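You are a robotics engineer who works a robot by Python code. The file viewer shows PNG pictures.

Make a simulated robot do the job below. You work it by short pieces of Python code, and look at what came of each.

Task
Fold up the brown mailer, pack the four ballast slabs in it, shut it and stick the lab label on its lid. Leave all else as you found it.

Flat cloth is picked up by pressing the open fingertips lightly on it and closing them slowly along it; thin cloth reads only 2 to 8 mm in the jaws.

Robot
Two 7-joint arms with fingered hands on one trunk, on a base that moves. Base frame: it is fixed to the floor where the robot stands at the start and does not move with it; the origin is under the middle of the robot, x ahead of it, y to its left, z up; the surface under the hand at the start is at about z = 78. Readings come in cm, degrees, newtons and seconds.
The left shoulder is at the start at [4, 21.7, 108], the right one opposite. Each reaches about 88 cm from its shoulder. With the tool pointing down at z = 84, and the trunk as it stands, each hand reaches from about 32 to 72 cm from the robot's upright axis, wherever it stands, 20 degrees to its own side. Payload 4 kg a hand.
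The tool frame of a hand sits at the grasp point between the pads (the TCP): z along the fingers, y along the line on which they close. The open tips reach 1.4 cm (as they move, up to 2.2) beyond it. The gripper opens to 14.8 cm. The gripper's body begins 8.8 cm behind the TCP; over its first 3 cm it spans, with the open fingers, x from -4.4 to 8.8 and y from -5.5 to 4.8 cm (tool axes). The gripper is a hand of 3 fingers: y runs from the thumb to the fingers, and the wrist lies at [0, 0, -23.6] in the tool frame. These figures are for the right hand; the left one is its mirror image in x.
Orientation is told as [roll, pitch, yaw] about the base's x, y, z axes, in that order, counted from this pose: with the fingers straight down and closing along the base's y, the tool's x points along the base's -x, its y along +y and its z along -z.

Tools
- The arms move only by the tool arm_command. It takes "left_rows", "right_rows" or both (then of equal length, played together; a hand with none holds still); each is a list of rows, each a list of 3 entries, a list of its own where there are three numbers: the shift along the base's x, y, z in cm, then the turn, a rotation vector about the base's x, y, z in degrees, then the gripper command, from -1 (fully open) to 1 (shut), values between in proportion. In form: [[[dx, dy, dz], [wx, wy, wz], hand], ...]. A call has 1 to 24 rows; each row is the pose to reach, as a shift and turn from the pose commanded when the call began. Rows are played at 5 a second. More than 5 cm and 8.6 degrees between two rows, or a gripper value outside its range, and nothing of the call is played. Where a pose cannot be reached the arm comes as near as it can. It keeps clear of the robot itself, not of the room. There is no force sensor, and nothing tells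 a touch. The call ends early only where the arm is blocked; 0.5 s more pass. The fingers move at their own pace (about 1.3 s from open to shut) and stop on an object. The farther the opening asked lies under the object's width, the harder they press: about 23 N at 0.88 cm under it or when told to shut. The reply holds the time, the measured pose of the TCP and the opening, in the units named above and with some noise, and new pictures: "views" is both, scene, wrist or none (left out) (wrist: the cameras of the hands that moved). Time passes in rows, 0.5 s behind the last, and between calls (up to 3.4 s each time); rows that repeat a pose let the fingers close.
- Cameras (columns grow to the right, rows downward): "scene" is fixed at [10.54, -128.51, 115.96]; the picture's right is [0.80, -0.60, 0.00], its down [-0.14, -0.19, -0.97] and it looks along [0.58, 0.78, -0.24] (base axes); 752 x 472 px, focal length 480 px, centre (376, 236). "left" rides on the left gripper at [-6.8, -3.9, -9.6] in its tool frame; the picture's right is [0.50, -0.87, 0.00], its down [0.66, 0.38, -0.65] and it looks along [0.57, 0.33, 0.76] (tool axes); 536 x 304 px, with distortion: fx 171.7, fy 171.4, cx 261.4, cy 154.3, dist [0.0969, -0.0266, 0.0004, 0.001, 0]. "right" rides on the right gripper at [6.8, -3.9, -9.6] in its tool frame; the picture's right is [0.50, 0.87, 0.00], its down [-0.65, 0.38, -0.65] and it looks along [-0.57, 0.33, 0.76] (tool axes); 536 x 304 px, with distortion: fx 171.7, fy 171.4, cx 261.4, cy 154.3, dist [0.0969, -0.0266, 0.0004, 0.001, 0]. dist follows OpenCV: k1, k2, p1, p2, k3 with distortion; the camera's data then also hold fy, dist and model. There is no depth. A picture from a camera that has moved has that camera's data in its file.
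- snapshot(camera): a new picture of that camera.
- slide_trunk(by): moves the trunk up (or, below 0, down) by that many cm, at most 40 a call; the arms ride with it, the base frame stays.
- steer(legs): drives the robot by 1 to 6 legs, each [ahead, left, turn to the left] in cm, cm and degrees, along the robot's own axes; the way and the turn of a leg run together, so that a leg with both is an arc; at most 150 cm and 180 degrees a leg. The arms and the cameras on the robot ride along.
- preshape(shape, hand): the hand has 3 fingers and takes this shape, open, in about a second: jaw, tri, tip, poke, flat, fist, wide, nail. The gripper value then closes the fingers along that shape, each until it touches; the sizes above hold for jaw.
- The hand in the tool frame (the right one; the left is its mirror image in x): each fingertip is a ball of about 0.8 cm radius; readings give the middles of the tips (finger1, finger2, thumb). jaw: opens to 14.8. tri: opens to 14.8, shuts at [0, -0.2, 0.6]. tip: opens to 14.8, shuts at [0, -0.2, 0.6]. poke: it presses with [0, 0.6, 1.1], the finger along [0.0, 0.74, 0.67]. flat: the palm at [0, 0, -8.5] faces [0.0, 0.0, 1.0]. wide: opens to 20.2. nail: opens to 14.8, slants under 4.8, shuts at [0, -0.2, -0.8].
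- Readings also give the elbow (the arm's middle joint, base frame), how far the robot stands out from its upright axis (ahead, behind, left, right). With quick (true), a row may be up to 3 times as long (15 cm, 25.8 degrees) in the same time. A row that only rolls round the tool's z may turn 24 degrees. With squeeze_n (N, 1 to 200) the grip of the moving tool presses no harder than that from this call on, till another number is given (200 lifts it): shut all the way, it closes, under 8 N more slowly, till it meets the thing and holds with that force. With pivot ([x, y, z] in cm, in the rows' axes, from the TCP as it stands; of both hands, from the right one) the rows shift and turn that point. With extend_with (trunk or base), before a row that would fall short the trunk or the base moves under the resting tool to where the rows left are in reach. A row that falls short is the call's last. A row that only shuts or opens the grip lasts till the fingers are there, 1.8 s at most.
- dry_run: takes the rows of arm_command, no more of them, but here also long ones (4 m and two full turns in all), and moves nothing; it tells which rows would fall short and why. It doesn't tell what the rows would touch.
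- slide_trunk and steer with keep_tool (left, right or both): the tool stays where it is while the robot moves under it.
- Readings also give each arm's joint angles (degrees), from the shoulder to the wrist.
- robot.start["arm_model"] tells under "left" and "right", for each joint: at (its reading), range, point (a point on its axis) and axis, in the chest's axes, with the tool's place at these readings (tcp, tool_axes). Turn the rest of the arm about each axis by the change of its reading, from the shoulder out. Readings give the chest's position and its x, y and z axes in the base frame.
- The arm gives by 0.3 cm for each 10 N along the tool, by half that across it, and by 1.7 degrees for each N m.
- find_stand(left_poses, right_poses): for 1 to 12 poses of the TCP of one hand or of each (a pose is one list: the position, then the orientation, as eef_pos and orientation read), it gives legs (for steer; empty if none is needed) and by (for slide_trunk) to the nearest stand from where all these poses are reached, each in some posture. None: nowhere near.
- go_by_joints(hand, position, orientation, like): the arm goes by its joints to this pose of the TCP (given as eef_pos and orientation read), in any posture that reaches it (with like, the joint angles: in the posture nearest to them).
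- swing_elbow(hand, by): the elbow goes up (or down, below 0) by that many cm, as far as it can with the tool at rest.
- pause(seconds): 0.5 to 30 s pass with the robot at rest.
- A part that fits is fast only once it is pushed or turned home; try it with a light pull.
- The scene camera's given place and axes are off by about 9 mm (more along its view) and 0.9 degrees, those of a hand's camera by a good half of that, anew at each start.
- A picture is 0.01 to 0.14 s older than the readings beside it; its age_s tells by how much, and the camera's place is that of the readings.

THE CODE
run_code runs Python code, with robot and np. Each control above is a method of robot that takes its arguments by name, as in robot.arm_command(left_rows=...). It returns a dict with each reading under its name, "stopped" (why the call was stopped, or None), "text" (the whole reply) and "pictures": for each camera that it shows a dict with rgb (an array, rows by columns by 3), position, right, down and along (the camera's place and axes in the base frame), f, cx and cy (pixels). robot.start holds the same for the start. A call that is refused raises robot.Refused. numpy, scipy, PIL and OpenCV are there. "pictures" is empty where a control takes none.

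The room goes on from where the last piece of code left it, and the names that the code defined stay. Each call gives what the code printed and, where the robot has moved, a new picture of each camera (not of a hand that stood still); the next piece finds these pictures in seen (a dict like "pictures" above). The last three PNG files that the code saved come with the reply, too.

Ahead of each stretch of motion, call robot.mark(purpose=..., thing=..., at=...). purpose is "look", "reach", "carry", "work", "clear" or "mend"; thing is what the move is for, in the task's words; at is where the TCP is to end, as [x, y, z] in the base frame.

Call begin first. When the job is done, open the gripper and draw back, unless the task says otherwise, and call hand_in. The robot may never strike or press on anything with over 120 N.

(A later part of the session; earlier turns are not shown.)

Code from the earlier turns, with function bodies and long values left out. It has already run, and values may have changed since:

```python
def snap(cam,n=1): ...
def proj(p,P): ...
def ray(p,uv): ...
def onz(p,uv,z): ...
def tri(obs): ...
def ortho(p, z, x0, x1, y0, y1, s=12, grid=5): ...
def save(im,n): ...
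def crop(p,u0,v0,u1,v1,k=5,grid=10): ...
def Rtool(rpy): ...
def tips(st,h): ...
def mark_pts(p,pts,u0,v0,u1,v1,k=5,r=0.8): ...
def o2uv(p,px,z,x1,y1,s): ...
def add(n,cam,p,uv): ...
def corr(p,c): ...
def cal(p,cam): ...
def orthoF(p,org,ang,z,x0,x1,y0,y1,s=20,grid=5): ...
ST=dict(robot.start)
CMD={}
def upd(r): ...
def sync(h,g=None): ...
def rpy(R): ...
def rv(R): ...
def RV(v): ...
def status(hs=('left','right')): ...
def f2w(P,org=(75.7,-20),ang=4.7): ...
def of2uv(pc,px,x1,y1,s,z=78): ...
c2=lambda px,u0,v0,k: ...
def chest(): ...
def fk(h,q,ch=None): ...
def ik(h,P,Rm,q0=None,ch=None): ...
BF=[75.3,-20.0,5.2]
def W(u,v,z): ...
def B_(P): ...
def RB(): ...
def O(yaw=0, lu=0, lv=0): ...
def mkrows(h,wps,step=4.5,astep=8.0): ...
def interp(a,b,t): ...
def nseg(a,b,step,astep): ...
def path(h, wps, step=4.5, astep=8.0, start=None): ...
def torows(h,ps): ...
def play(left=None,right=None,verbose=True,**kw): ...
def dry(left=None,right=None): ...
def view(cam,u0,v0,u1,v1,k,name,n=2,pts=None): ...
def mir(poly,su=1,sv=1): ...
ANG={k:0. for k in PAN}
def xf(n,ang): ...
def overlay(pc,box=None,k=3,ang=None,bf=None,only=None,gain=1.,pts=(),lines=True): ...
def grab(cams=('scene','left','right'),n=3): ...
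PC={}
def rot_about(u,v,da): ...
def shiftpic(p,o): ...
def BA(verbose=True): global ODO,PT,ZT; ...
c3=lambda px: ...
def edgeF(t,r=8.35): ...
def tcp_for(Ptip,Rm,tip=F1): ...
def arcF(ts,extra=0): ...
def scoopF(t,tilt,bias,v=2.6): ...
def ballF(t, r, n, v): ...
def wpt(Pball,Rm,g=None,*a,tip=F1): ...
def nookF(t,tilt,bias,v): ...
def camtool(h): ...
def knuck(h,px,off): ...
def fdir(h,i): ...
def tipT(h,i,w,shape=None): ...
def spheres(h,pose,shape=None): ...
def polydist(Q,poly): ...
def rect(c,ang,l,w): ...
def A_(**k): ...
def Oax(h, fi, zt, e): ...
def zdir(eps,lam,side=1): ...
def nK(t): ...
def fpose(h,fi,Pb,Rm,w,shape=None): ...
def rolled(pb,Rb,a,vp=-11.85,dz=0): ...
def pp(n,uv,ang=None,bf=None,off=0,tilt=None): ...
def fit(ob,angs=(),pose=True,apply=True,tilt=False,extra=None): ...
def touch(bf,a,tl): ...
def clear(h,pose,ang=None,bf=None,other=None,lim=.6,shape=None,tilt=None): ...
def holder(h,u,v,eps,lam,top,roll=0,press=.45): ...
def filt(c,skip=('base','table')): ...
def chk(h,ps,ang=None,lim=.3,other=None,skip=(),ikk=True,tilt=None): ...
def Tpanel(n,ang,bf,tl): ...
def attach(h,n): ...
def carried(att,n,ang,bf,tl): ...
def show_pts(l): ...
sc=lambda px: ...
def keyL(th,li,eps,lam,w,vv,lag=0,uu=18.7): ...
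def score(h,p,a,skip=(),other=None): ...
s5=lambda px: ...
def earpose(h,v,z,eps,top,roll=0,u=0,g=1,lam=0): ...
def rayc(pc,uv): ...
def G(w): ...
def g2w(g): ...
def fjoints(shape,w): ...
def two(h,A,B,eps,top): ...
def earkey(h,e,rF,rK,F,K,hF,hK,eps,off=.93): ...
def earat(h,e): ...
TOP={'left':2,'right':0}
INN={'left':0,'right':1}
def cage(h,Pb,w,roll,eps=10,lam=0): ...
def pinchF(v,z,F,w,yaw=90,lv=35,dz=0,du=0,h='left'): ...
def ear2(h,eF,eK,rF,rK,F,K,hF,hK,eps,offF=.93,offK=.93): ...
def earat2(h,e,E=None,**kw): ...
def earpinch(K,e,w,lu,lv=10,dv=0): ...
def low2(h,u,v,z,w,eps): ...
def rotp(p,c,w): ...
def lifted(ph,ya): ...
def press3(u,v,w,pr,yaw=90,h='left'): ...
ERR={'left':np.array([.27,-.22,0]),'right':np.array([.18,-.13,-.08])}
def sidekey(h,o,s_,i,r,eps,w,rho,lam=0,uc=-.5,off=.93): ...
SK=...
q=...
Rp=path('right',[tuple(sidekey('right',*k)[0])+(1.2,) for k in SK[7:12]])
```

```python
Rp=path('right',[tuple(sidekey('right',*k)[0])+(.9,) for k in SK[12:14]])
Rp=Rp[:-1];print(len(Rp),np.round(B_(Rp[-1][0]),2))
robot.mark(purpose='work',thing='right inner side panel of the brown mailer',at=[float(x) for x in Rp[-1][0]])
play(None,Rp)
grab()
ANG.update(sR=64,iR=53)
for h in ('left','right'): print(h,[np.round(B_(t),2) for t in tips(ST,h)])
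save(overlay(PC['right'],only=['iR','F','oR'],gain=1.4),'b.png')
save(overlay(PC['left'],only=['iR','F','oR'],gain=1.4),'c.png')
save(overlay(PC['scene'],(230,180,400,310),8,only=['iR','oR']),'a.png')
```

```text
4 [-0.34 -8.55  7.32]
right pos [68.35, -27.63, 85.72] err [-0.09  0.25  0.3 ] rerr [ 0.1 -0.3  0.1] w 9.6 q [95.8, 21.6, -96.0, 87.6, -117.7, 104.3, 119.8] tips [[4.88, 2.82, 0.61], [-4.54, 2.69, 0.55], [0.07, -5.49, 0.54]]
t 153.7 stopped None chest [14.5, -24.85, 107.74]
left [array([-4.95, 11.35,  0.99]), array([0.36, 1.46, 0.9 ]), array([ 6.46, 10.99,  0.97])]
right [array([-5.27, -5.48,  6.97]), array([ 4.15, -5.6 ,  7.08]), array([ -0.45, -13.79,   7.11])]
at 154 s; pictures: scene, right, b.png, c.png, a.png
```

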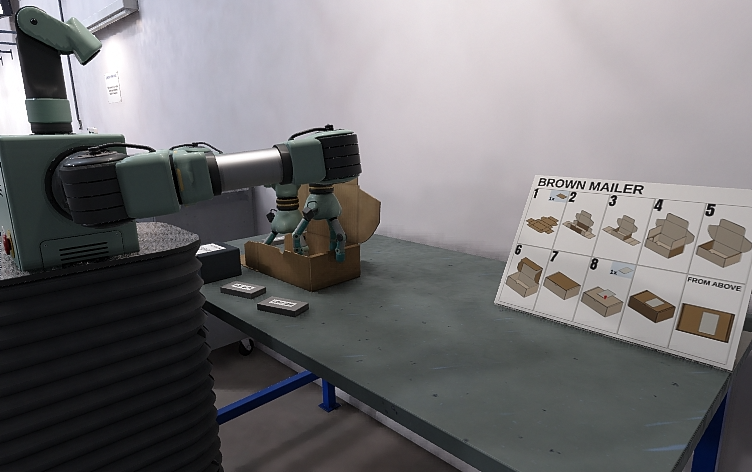

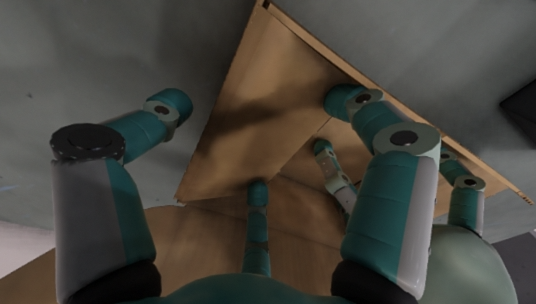

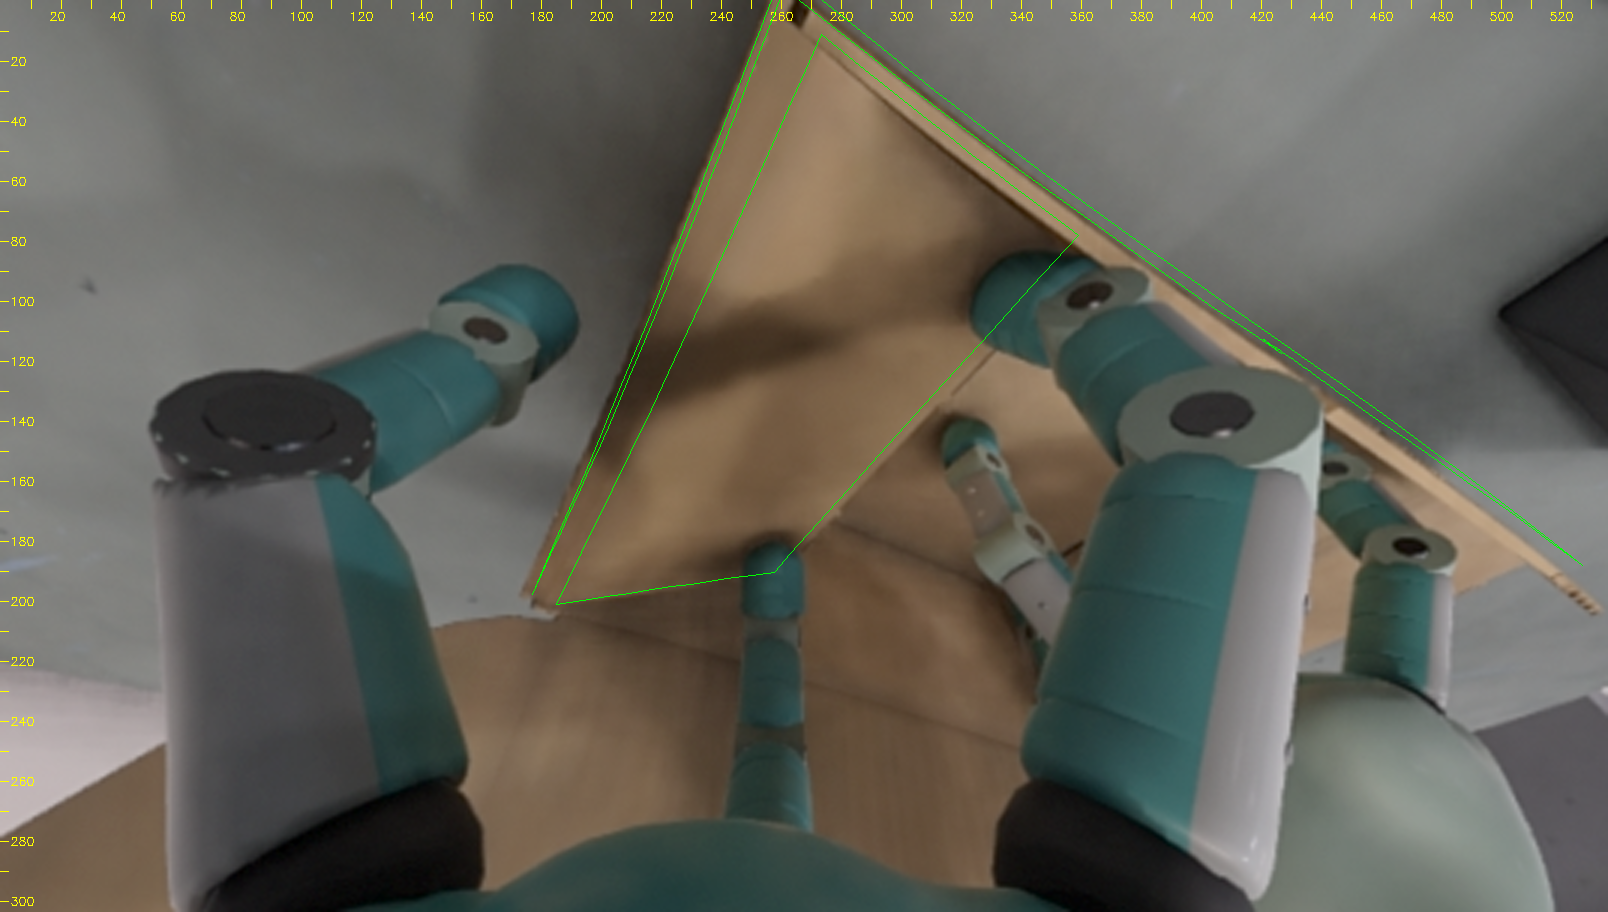

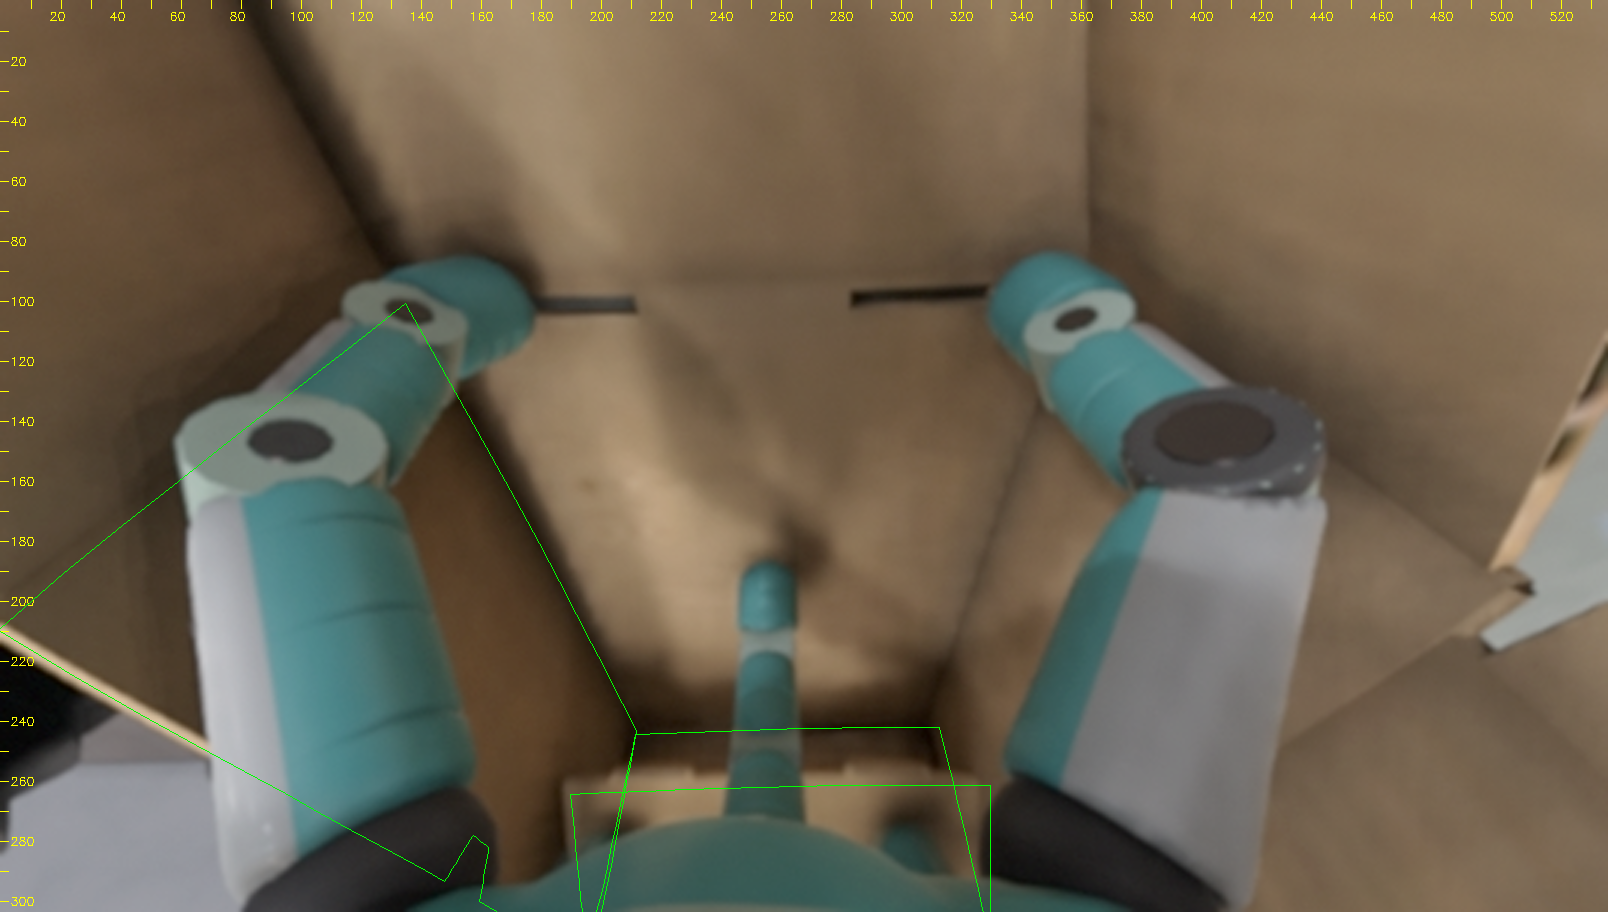

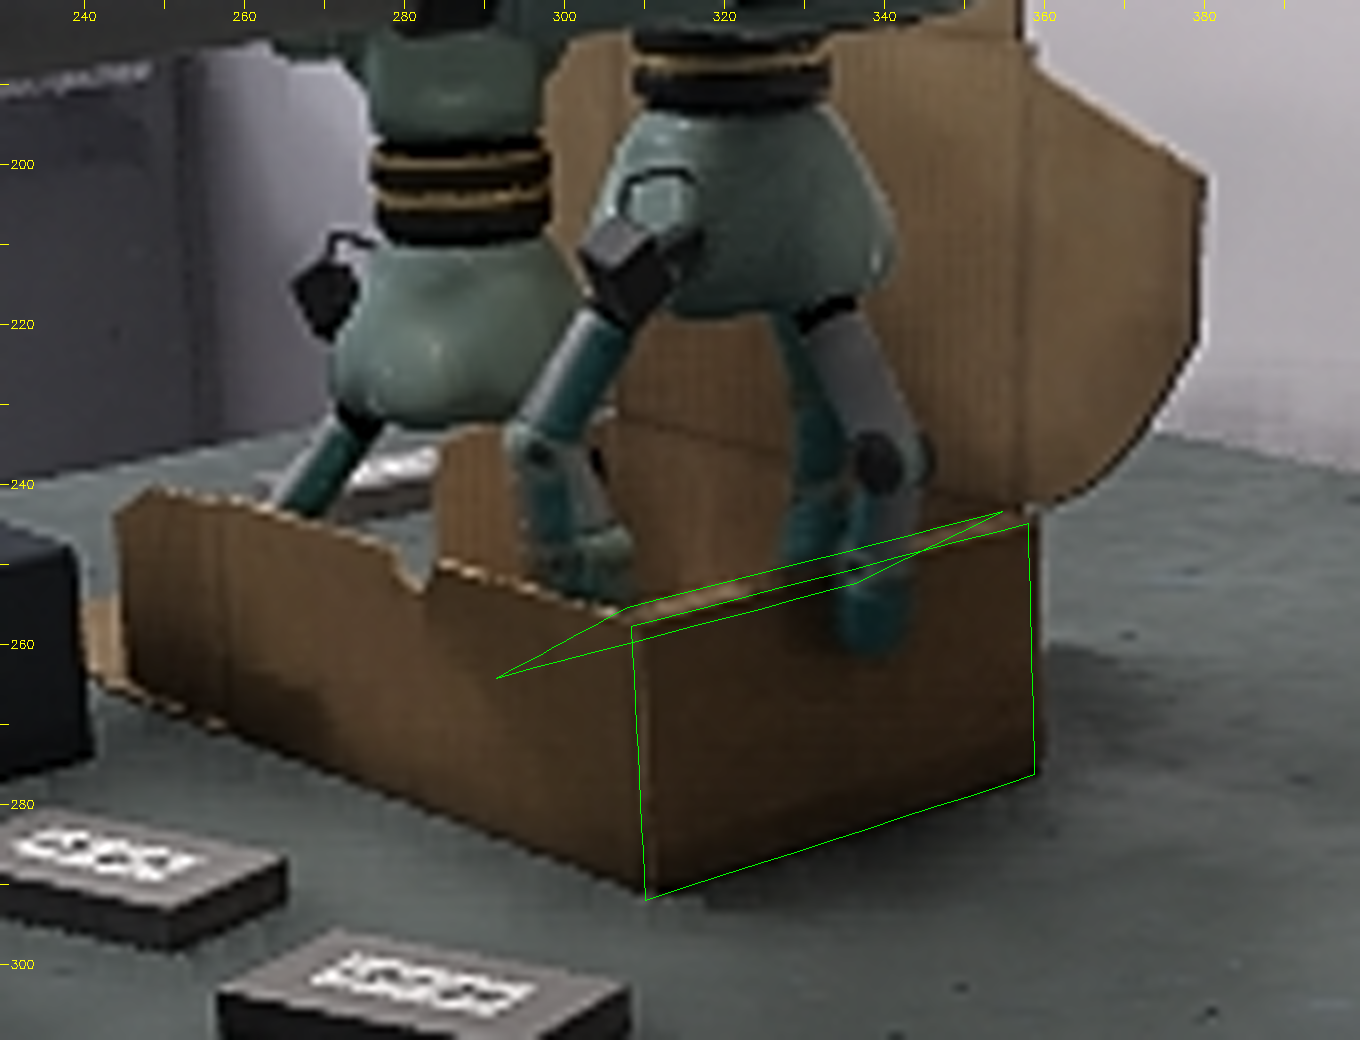

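```python
ERR['right']=np.array([.15,-.27,-.2])
ks=[sidekey('right',*k)[0] for k in SK[13:]]
Rp=path('right',[tuple(k)+(.75,) for k in ks[:1]]+[tuple(ks[1])+(.75,3),tuple(ks[2])+(.6,4),tuple(ks[3])+(.5,3)])
Rp+=[[ks[3][0],ks[3][1],1]]*3
print(len(Rp))
robot.mark(purpose='work',thing='right inner side panel of the brown mailer (lock its tabs)',at=[float(x) for x in Rp[-1][0]])
play(None,Rp)
grab()
ANG.update(sR=90,iR=90,eFR=90,eKR=90)
for h in ('left','right'): print(h,[np.round(B_(t),2) for t in tips(ST,h)])
save(overlay(PC['right'],lines=False,gain=1.4),'b.png')
save(overlay(PC['left'],(190,210,340,290),9,lines=False,gain=1.8),'c.png')
save(overlay(PC['scene'],(230,180,400,310),8,only=['iR','oR']),'a.png')
```

```text
15
right pos [68.65, -29.84, 82.39] err [-0.14  0.61  0.93] rerr [ 0.9 -0.4  0.2] w 3.22 q [91.8, 25.6, -95.8, 89.2, -118.9, 100.1, 119.4] tips [[0.66, 1.04, 0.0], [-0.45, 0.89, -0.01], [0.04, -2.39, 0.42]]
t 158.0 stopped None chest [14.38, -24.69, 107.58]
left [array([-4.89, 11.6 ,  1.1 ]), array([0.46, 1.27, 1.02]), array([ 6.51, 11.11,  1.07])]
right [array([-1.1 , -9.49,  4.32]), array([ 0.01, -9.63,  4.33]), array([ -0.46, -12.9 ,   3.79])]
at 158 s; pictures: scene, right, b.png, c.png, a.png
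```

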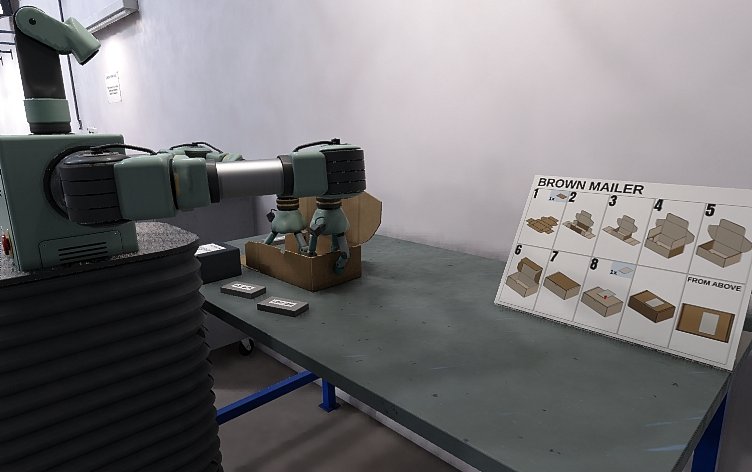

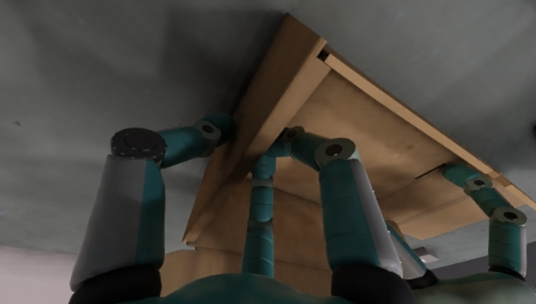

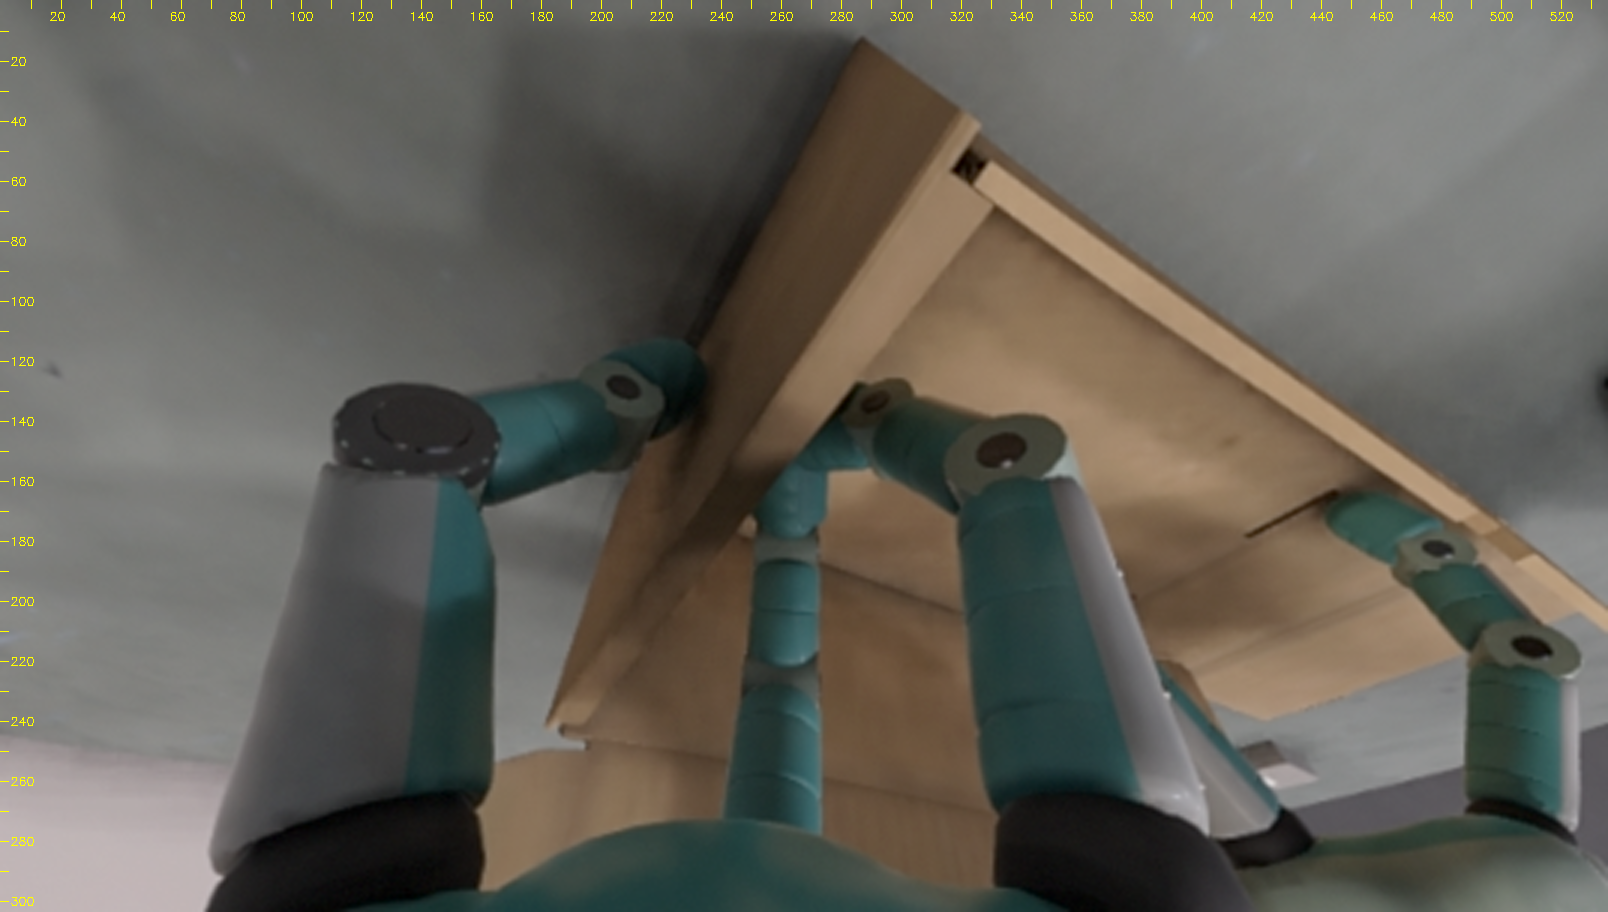

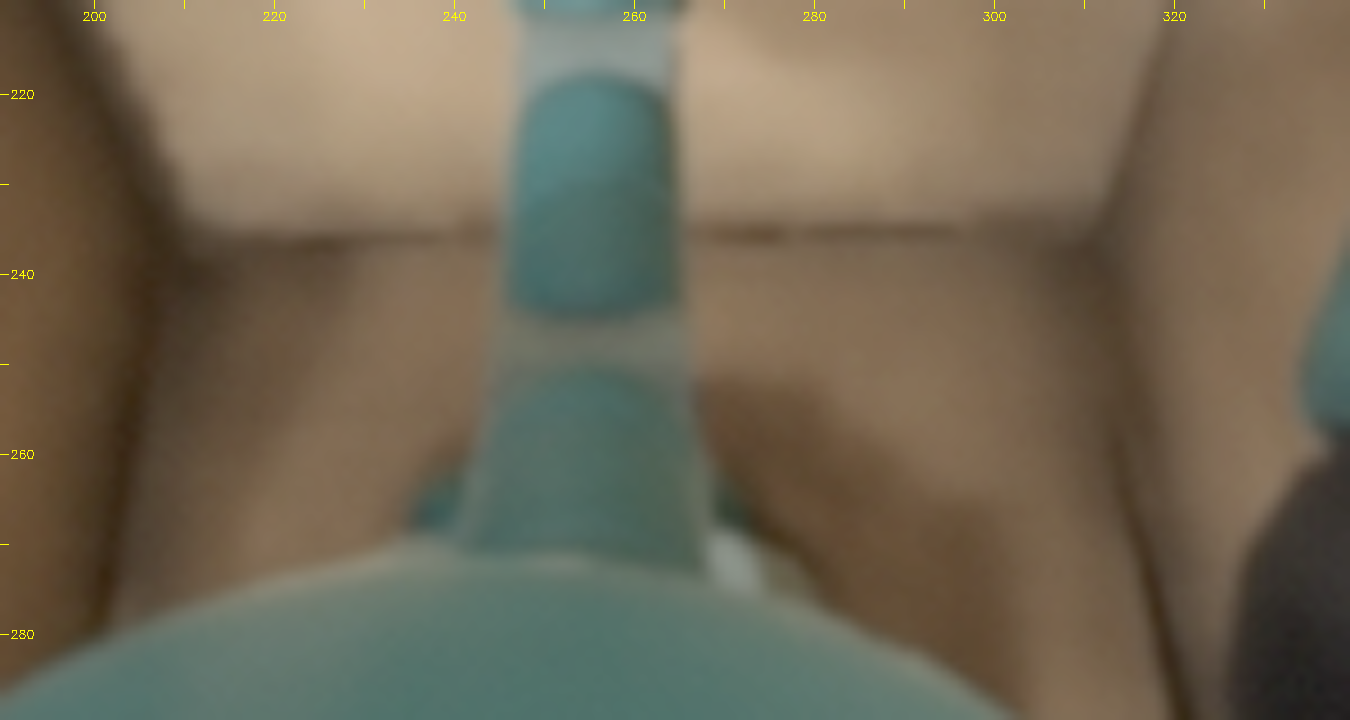

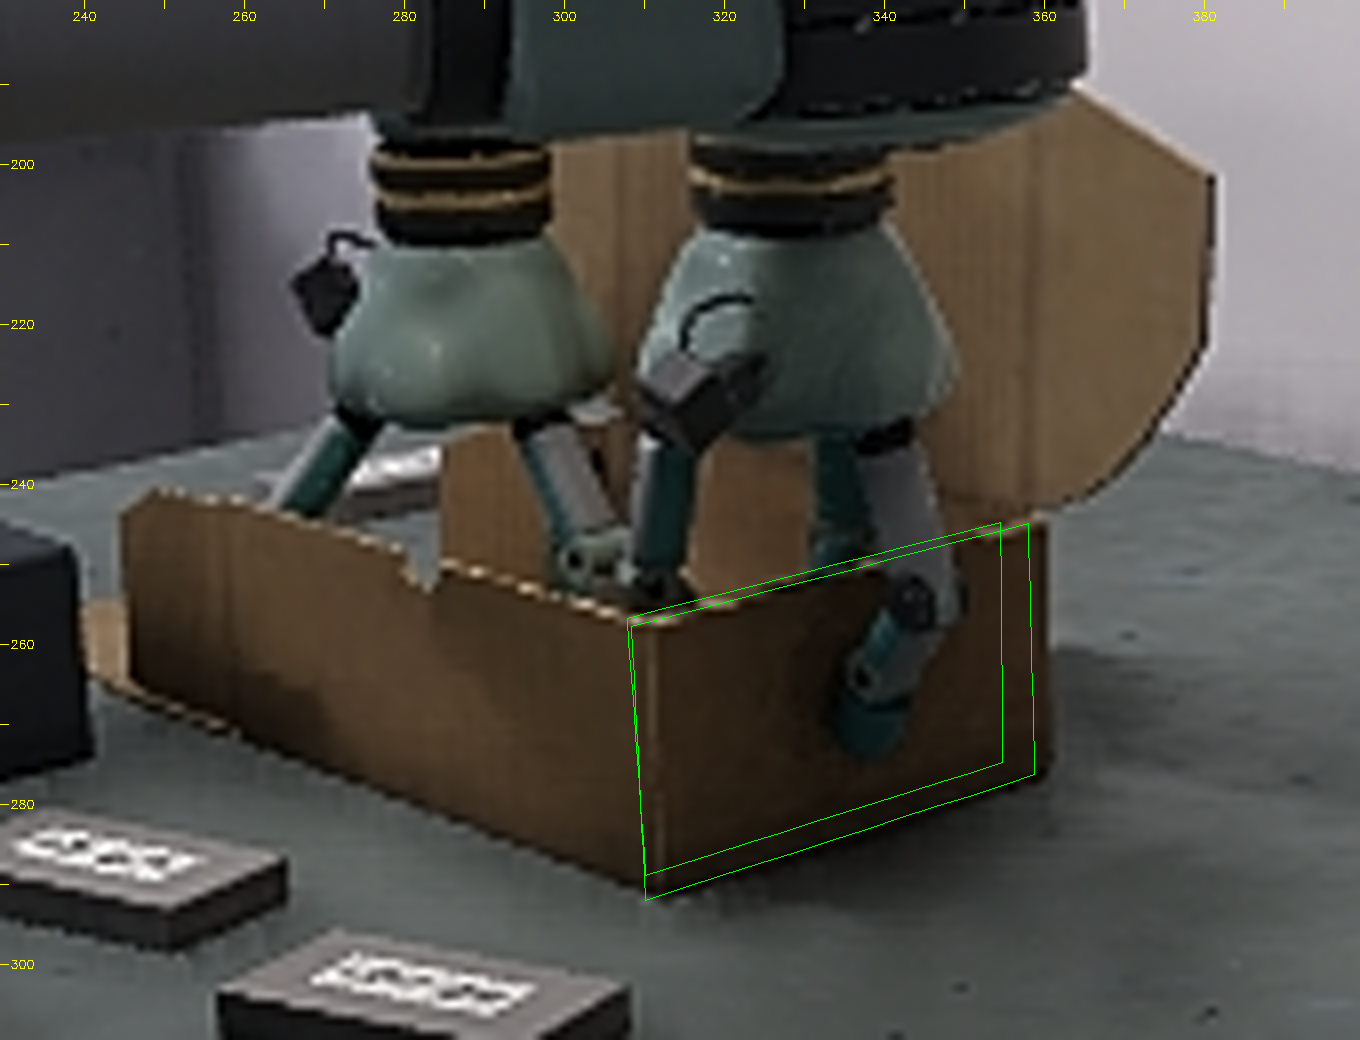

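```python
Rc=CMD['right'];V=RB()[:,1]
Rp=[[Rc[0]+np.array([0,0,dz])+V*dv,Rc[1],1] for dz,dv in ((.4,0),(.75,0),(1.0,0),(1.15,0),(1.15,0),(1.15,0))]
robot.mark(purpose='work',thing='right inner side panel of the brown mailer (lock its tabs)',at=[float(x) for x in Rp[-1][0]])
play(None,Rp)
grab()
for h in ('left','right'): print(h,[np.round(B_(t),2) for t in tips(ST,h)])
save(overlay(PC['right'],lines=False,gain=1.4),'b.png')
save(overlay(PC['left'],(190,210,340,290),9,lines=False,gain=1.8),'c.png')
save(overlay(PC['scene'],(230,180,400,310),8,only=['iR','oR']),'a.png')
```

```text
right pos [68.63, -30.05, 82.68] err [-0.16  0.4   0.07] rerr [ 0.5 -0.1  0.2] w 2.73 q [92.1, 25.9, -95.9, 89.6, -118.7, 100.6, 119.4] tips [[0.41, 0.78, 0.11], [-0.59, 0.64, 0.15], [0.04, -2.39, 0.42]]
t 159.6 stopped None chest [14.55, -24.77, 107.74]
left [array([-4.96, 11.49,  1.13]), array([0.36, 1.44, 1.11]), array([ 6.45, 11.02,  1.1 ])]
right [array([-0.9 , -9.95,  4.49]), array([  0.1 , -10.08,   4.45]), array([ -0.52, -13.11,   4.1 ])]
at 160 s; pictures: scene, right, b.png, c.png, a.png
```

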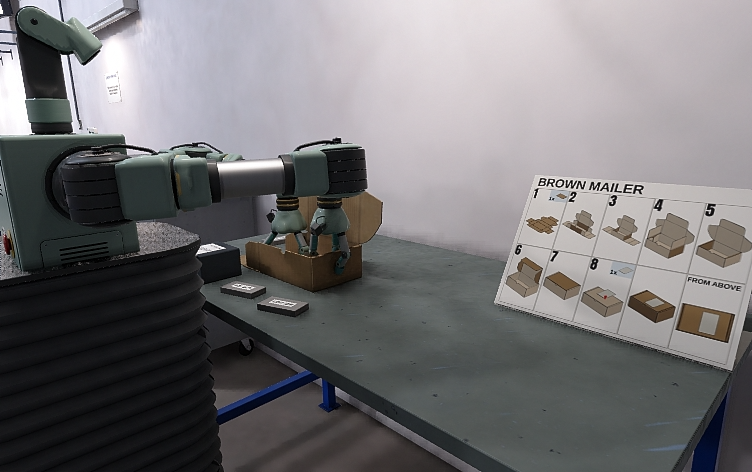

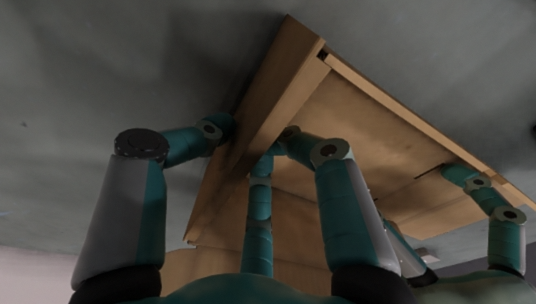

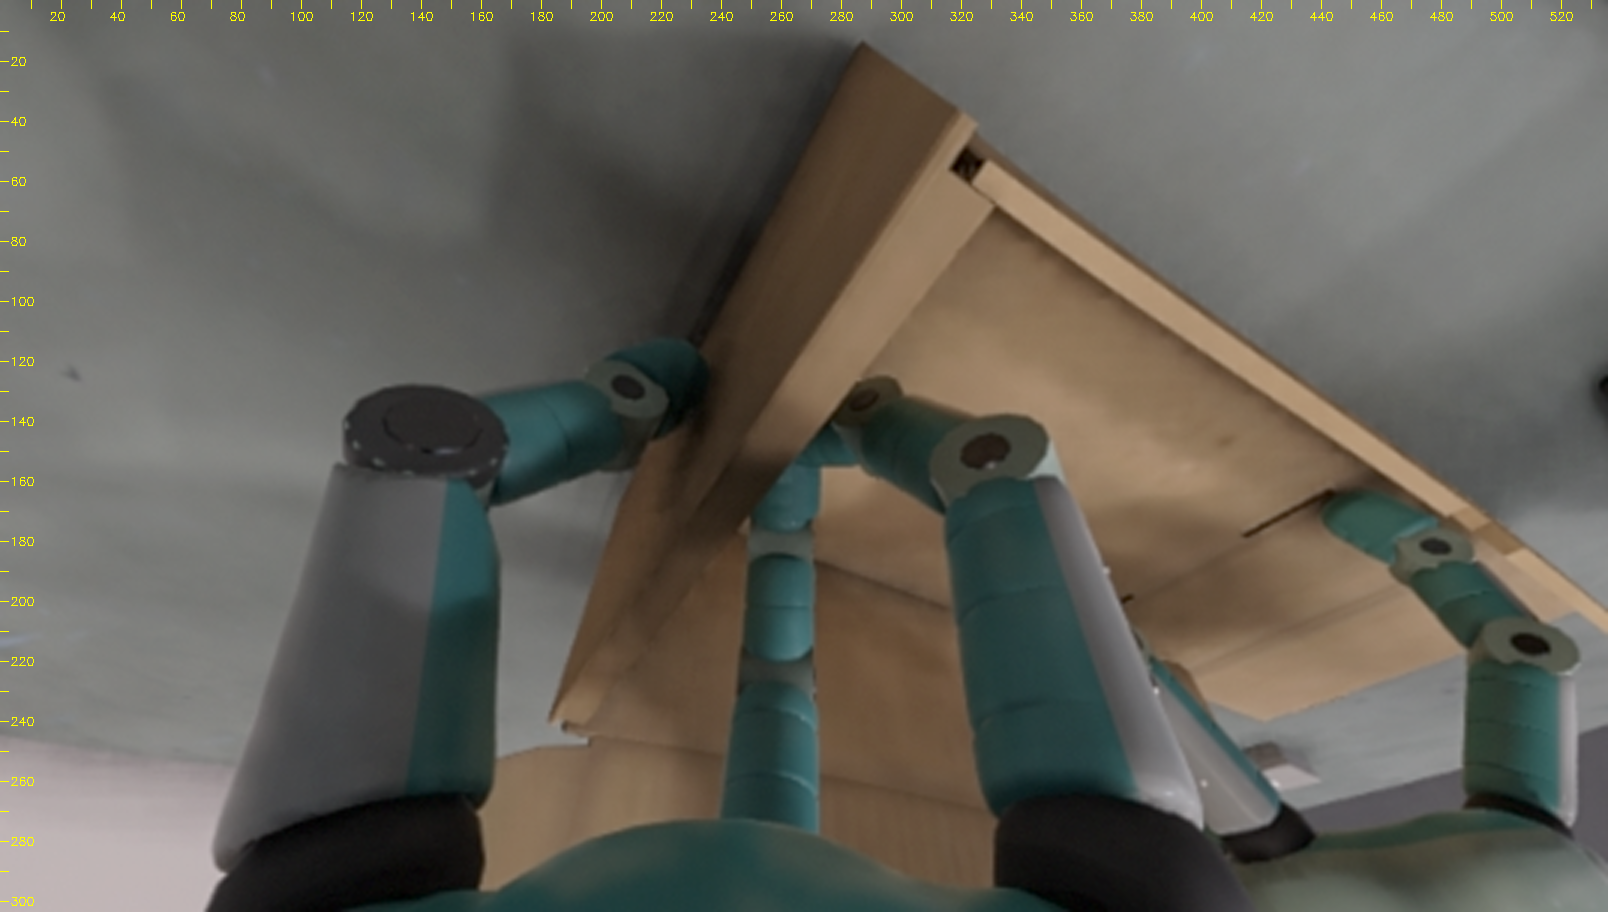

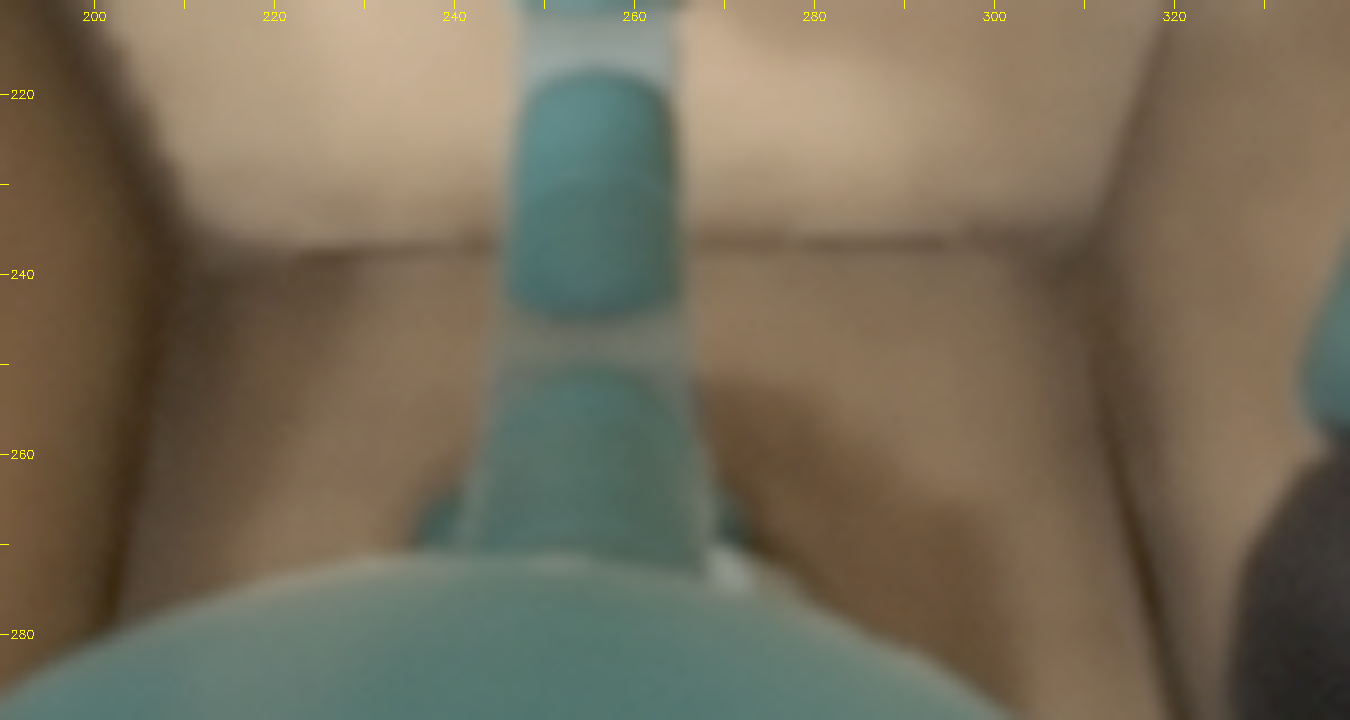

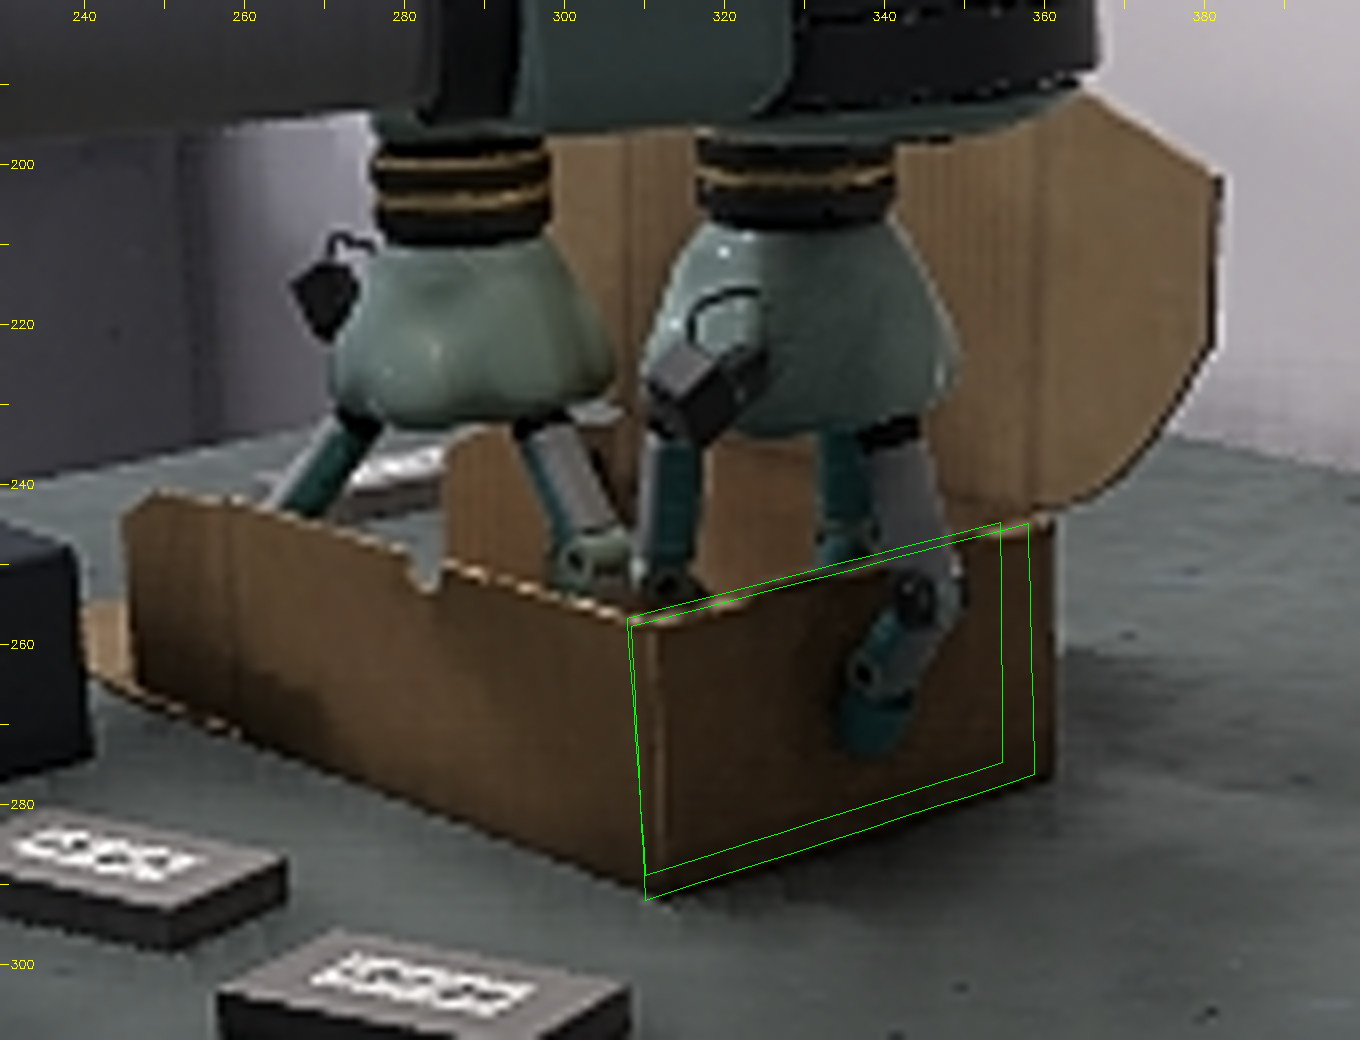

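```python
d=RB()[:,1]*-.42;BF[0]+=float(d[0]);BF[1]+=float(d[1])
ERR['right']=np.array([.15,-.2,-.1])
def wallpinch(h,z,w,eps=93,u=-.3,vo=12.8,g=None):
    sg=1 if h=='left' else -1;e=np.radians(eps);zt=zdir(eps,0,sg);up=np.array([0,-sg*np.sin(e),np.cos(e)]);ro=np.radians(60)
    Rm=Oax(h,TOP[h],zt,up*np.cos(ro)-np.array([1.,0,0])*np.sin(ro));fo=2 if h=='right' else 1
    return [W(u,sg*vo,z)-Rm@tipT(h,fo,w)+ERR[h],Rm,G(w) if g is None else g]
ks=[wallpinch('right',4.1,4.2,90,vo=12.9),wallpinch('right',2.8,5.0,91,vo=13.0),wallpinch('right',1.6,5.6,93,vo=13.0),wallpinch('right',1.55,3.6),wallpinch('right',1.55,2.2),wallpinch('right',1.55,1.4)]
for p,an in zip(ks,(69,69,69,80,87,90)): print(np.round(B_(p[0]),2),clear('right',p,A_(iR=an),lim=.3))
Rp=path('right',[tuple(ks[0])+(None,2),tuple(ks[1])+(.8,),tuple(ks[2])+(.8,),tuple(ks[3])+(.5,3),tuple(ks[4])+(.4,3),tuple(ks[5])+(.3,2)])
Rp+=[[ks[5][0],ks[5][1],1]]*3
robot.mark(purpose='work',thing='right inner side panel of the brown mailer (lock its tabs)',at=[float(x) for x in Rp[-1][0]])
play(None,Rp)
grab()
for h in ('left','right'): print(h,[np.round(B_(t),2) for t in tips(ST,h)])
save(overlay(PC['right'],lines=False,gain=1.4),'b.png')
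save(overlay(PC['left'],(190,210,340,290),9,only=['iR'],gain=1.8),'c.png')
save(overlay(PC['scene'],(230,180,400,310),8,only=['iR','oR']),'a.png')
```

```text
[ -0.18 -10.22   4.6 ] {'f1dist/iR': 0.2, 'f1tip/iR': -0.4, 'f2dist/iR': 0.2, 'f2tip/iR': -0.4}
[-0.18 -9.91  3.24] {'f1dist/iR': 0.2, 'f1tip/iR': -0.4, 'f2dist/iR': 0.2, 'f2tip/iR': -0.4}
[-0.18 -9.59  1.91] {'f1tip/base': 0.2, 'f2tip/base': 0.2, 'f1dist/iR': 0.1, 'f1tip/iR': -0.5, 'f2dist/iR': 0.1, 'f2tip/iR': -0.5}
[ -0.18 -10.39   1.91] {'f1tip/base': 0.2, 'f2tip/base': 0.2, 'thtip/oR': 0.3, 'f1dist/iR': 0.2, 'f1tip/iR': -0.3, 'f2dist/iR': 0.2, 'f2tip/iR': -0.3}
[ -0.18 -11.09   1.95] {'f1tip/base': 0.3, 'f2tip/base': 0.3, 'thtip/oR': 0.3, 'f1dist/iR': -0.0, 'f1tip/iR': -0.4, 'f2dist/iR': -0.0, 'f2tip/iR': -0.4}
[ -0.18 -11.49   1.97] {'f1tip/base': 0.3, 'f2tip/base': 0.3, 'f1dist/eFR': 0.2, 'f1tip/eFR': -0.1, 'f2dist/eKR': 0.2, 'f2tip/eKR': -0.1, 'f1tip/oR': 0.2, 'f2tip/oR': 0.2, 'thtip/oR': 0.3, 'f1mid/iR': -0.0, 'f1dist/iR': -0.3, 'f1tip/iR': -0.6, 'f2mid/iR': -0.0, 'f2dist/iR': -0.3, 'f2tip/iR': -0.6}
right pos [68.99, -30.89, 80.26] err [-0.12  0.28  0.19] rerr [ 0.2 -0.1 -0. ] w 2.03 q [91.3, 24.0, -99.1, 87.9, -121.4, 101.0, 119.7] tips [[0.53, 0.57, 0.08], [-0.48, 0.61, 0.02], [0.03, -1.35, 0.35]]
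t 164.0 stopped None chest [14.53, -24.76, 107.75]
left [array([-5.02, 12.05,  1.03]), array([0.34, 1.79, 1.05]), array([ 6.39, 11.62,  0.97])]
right [array([ -0.79, -10.63,   2.05]), array([  0.22, -10.58,   2.11]), array([ -0.29, -12.56,   1.88])]
at 164 s; pictures: scene, right, b.png, c.png, a.png
```

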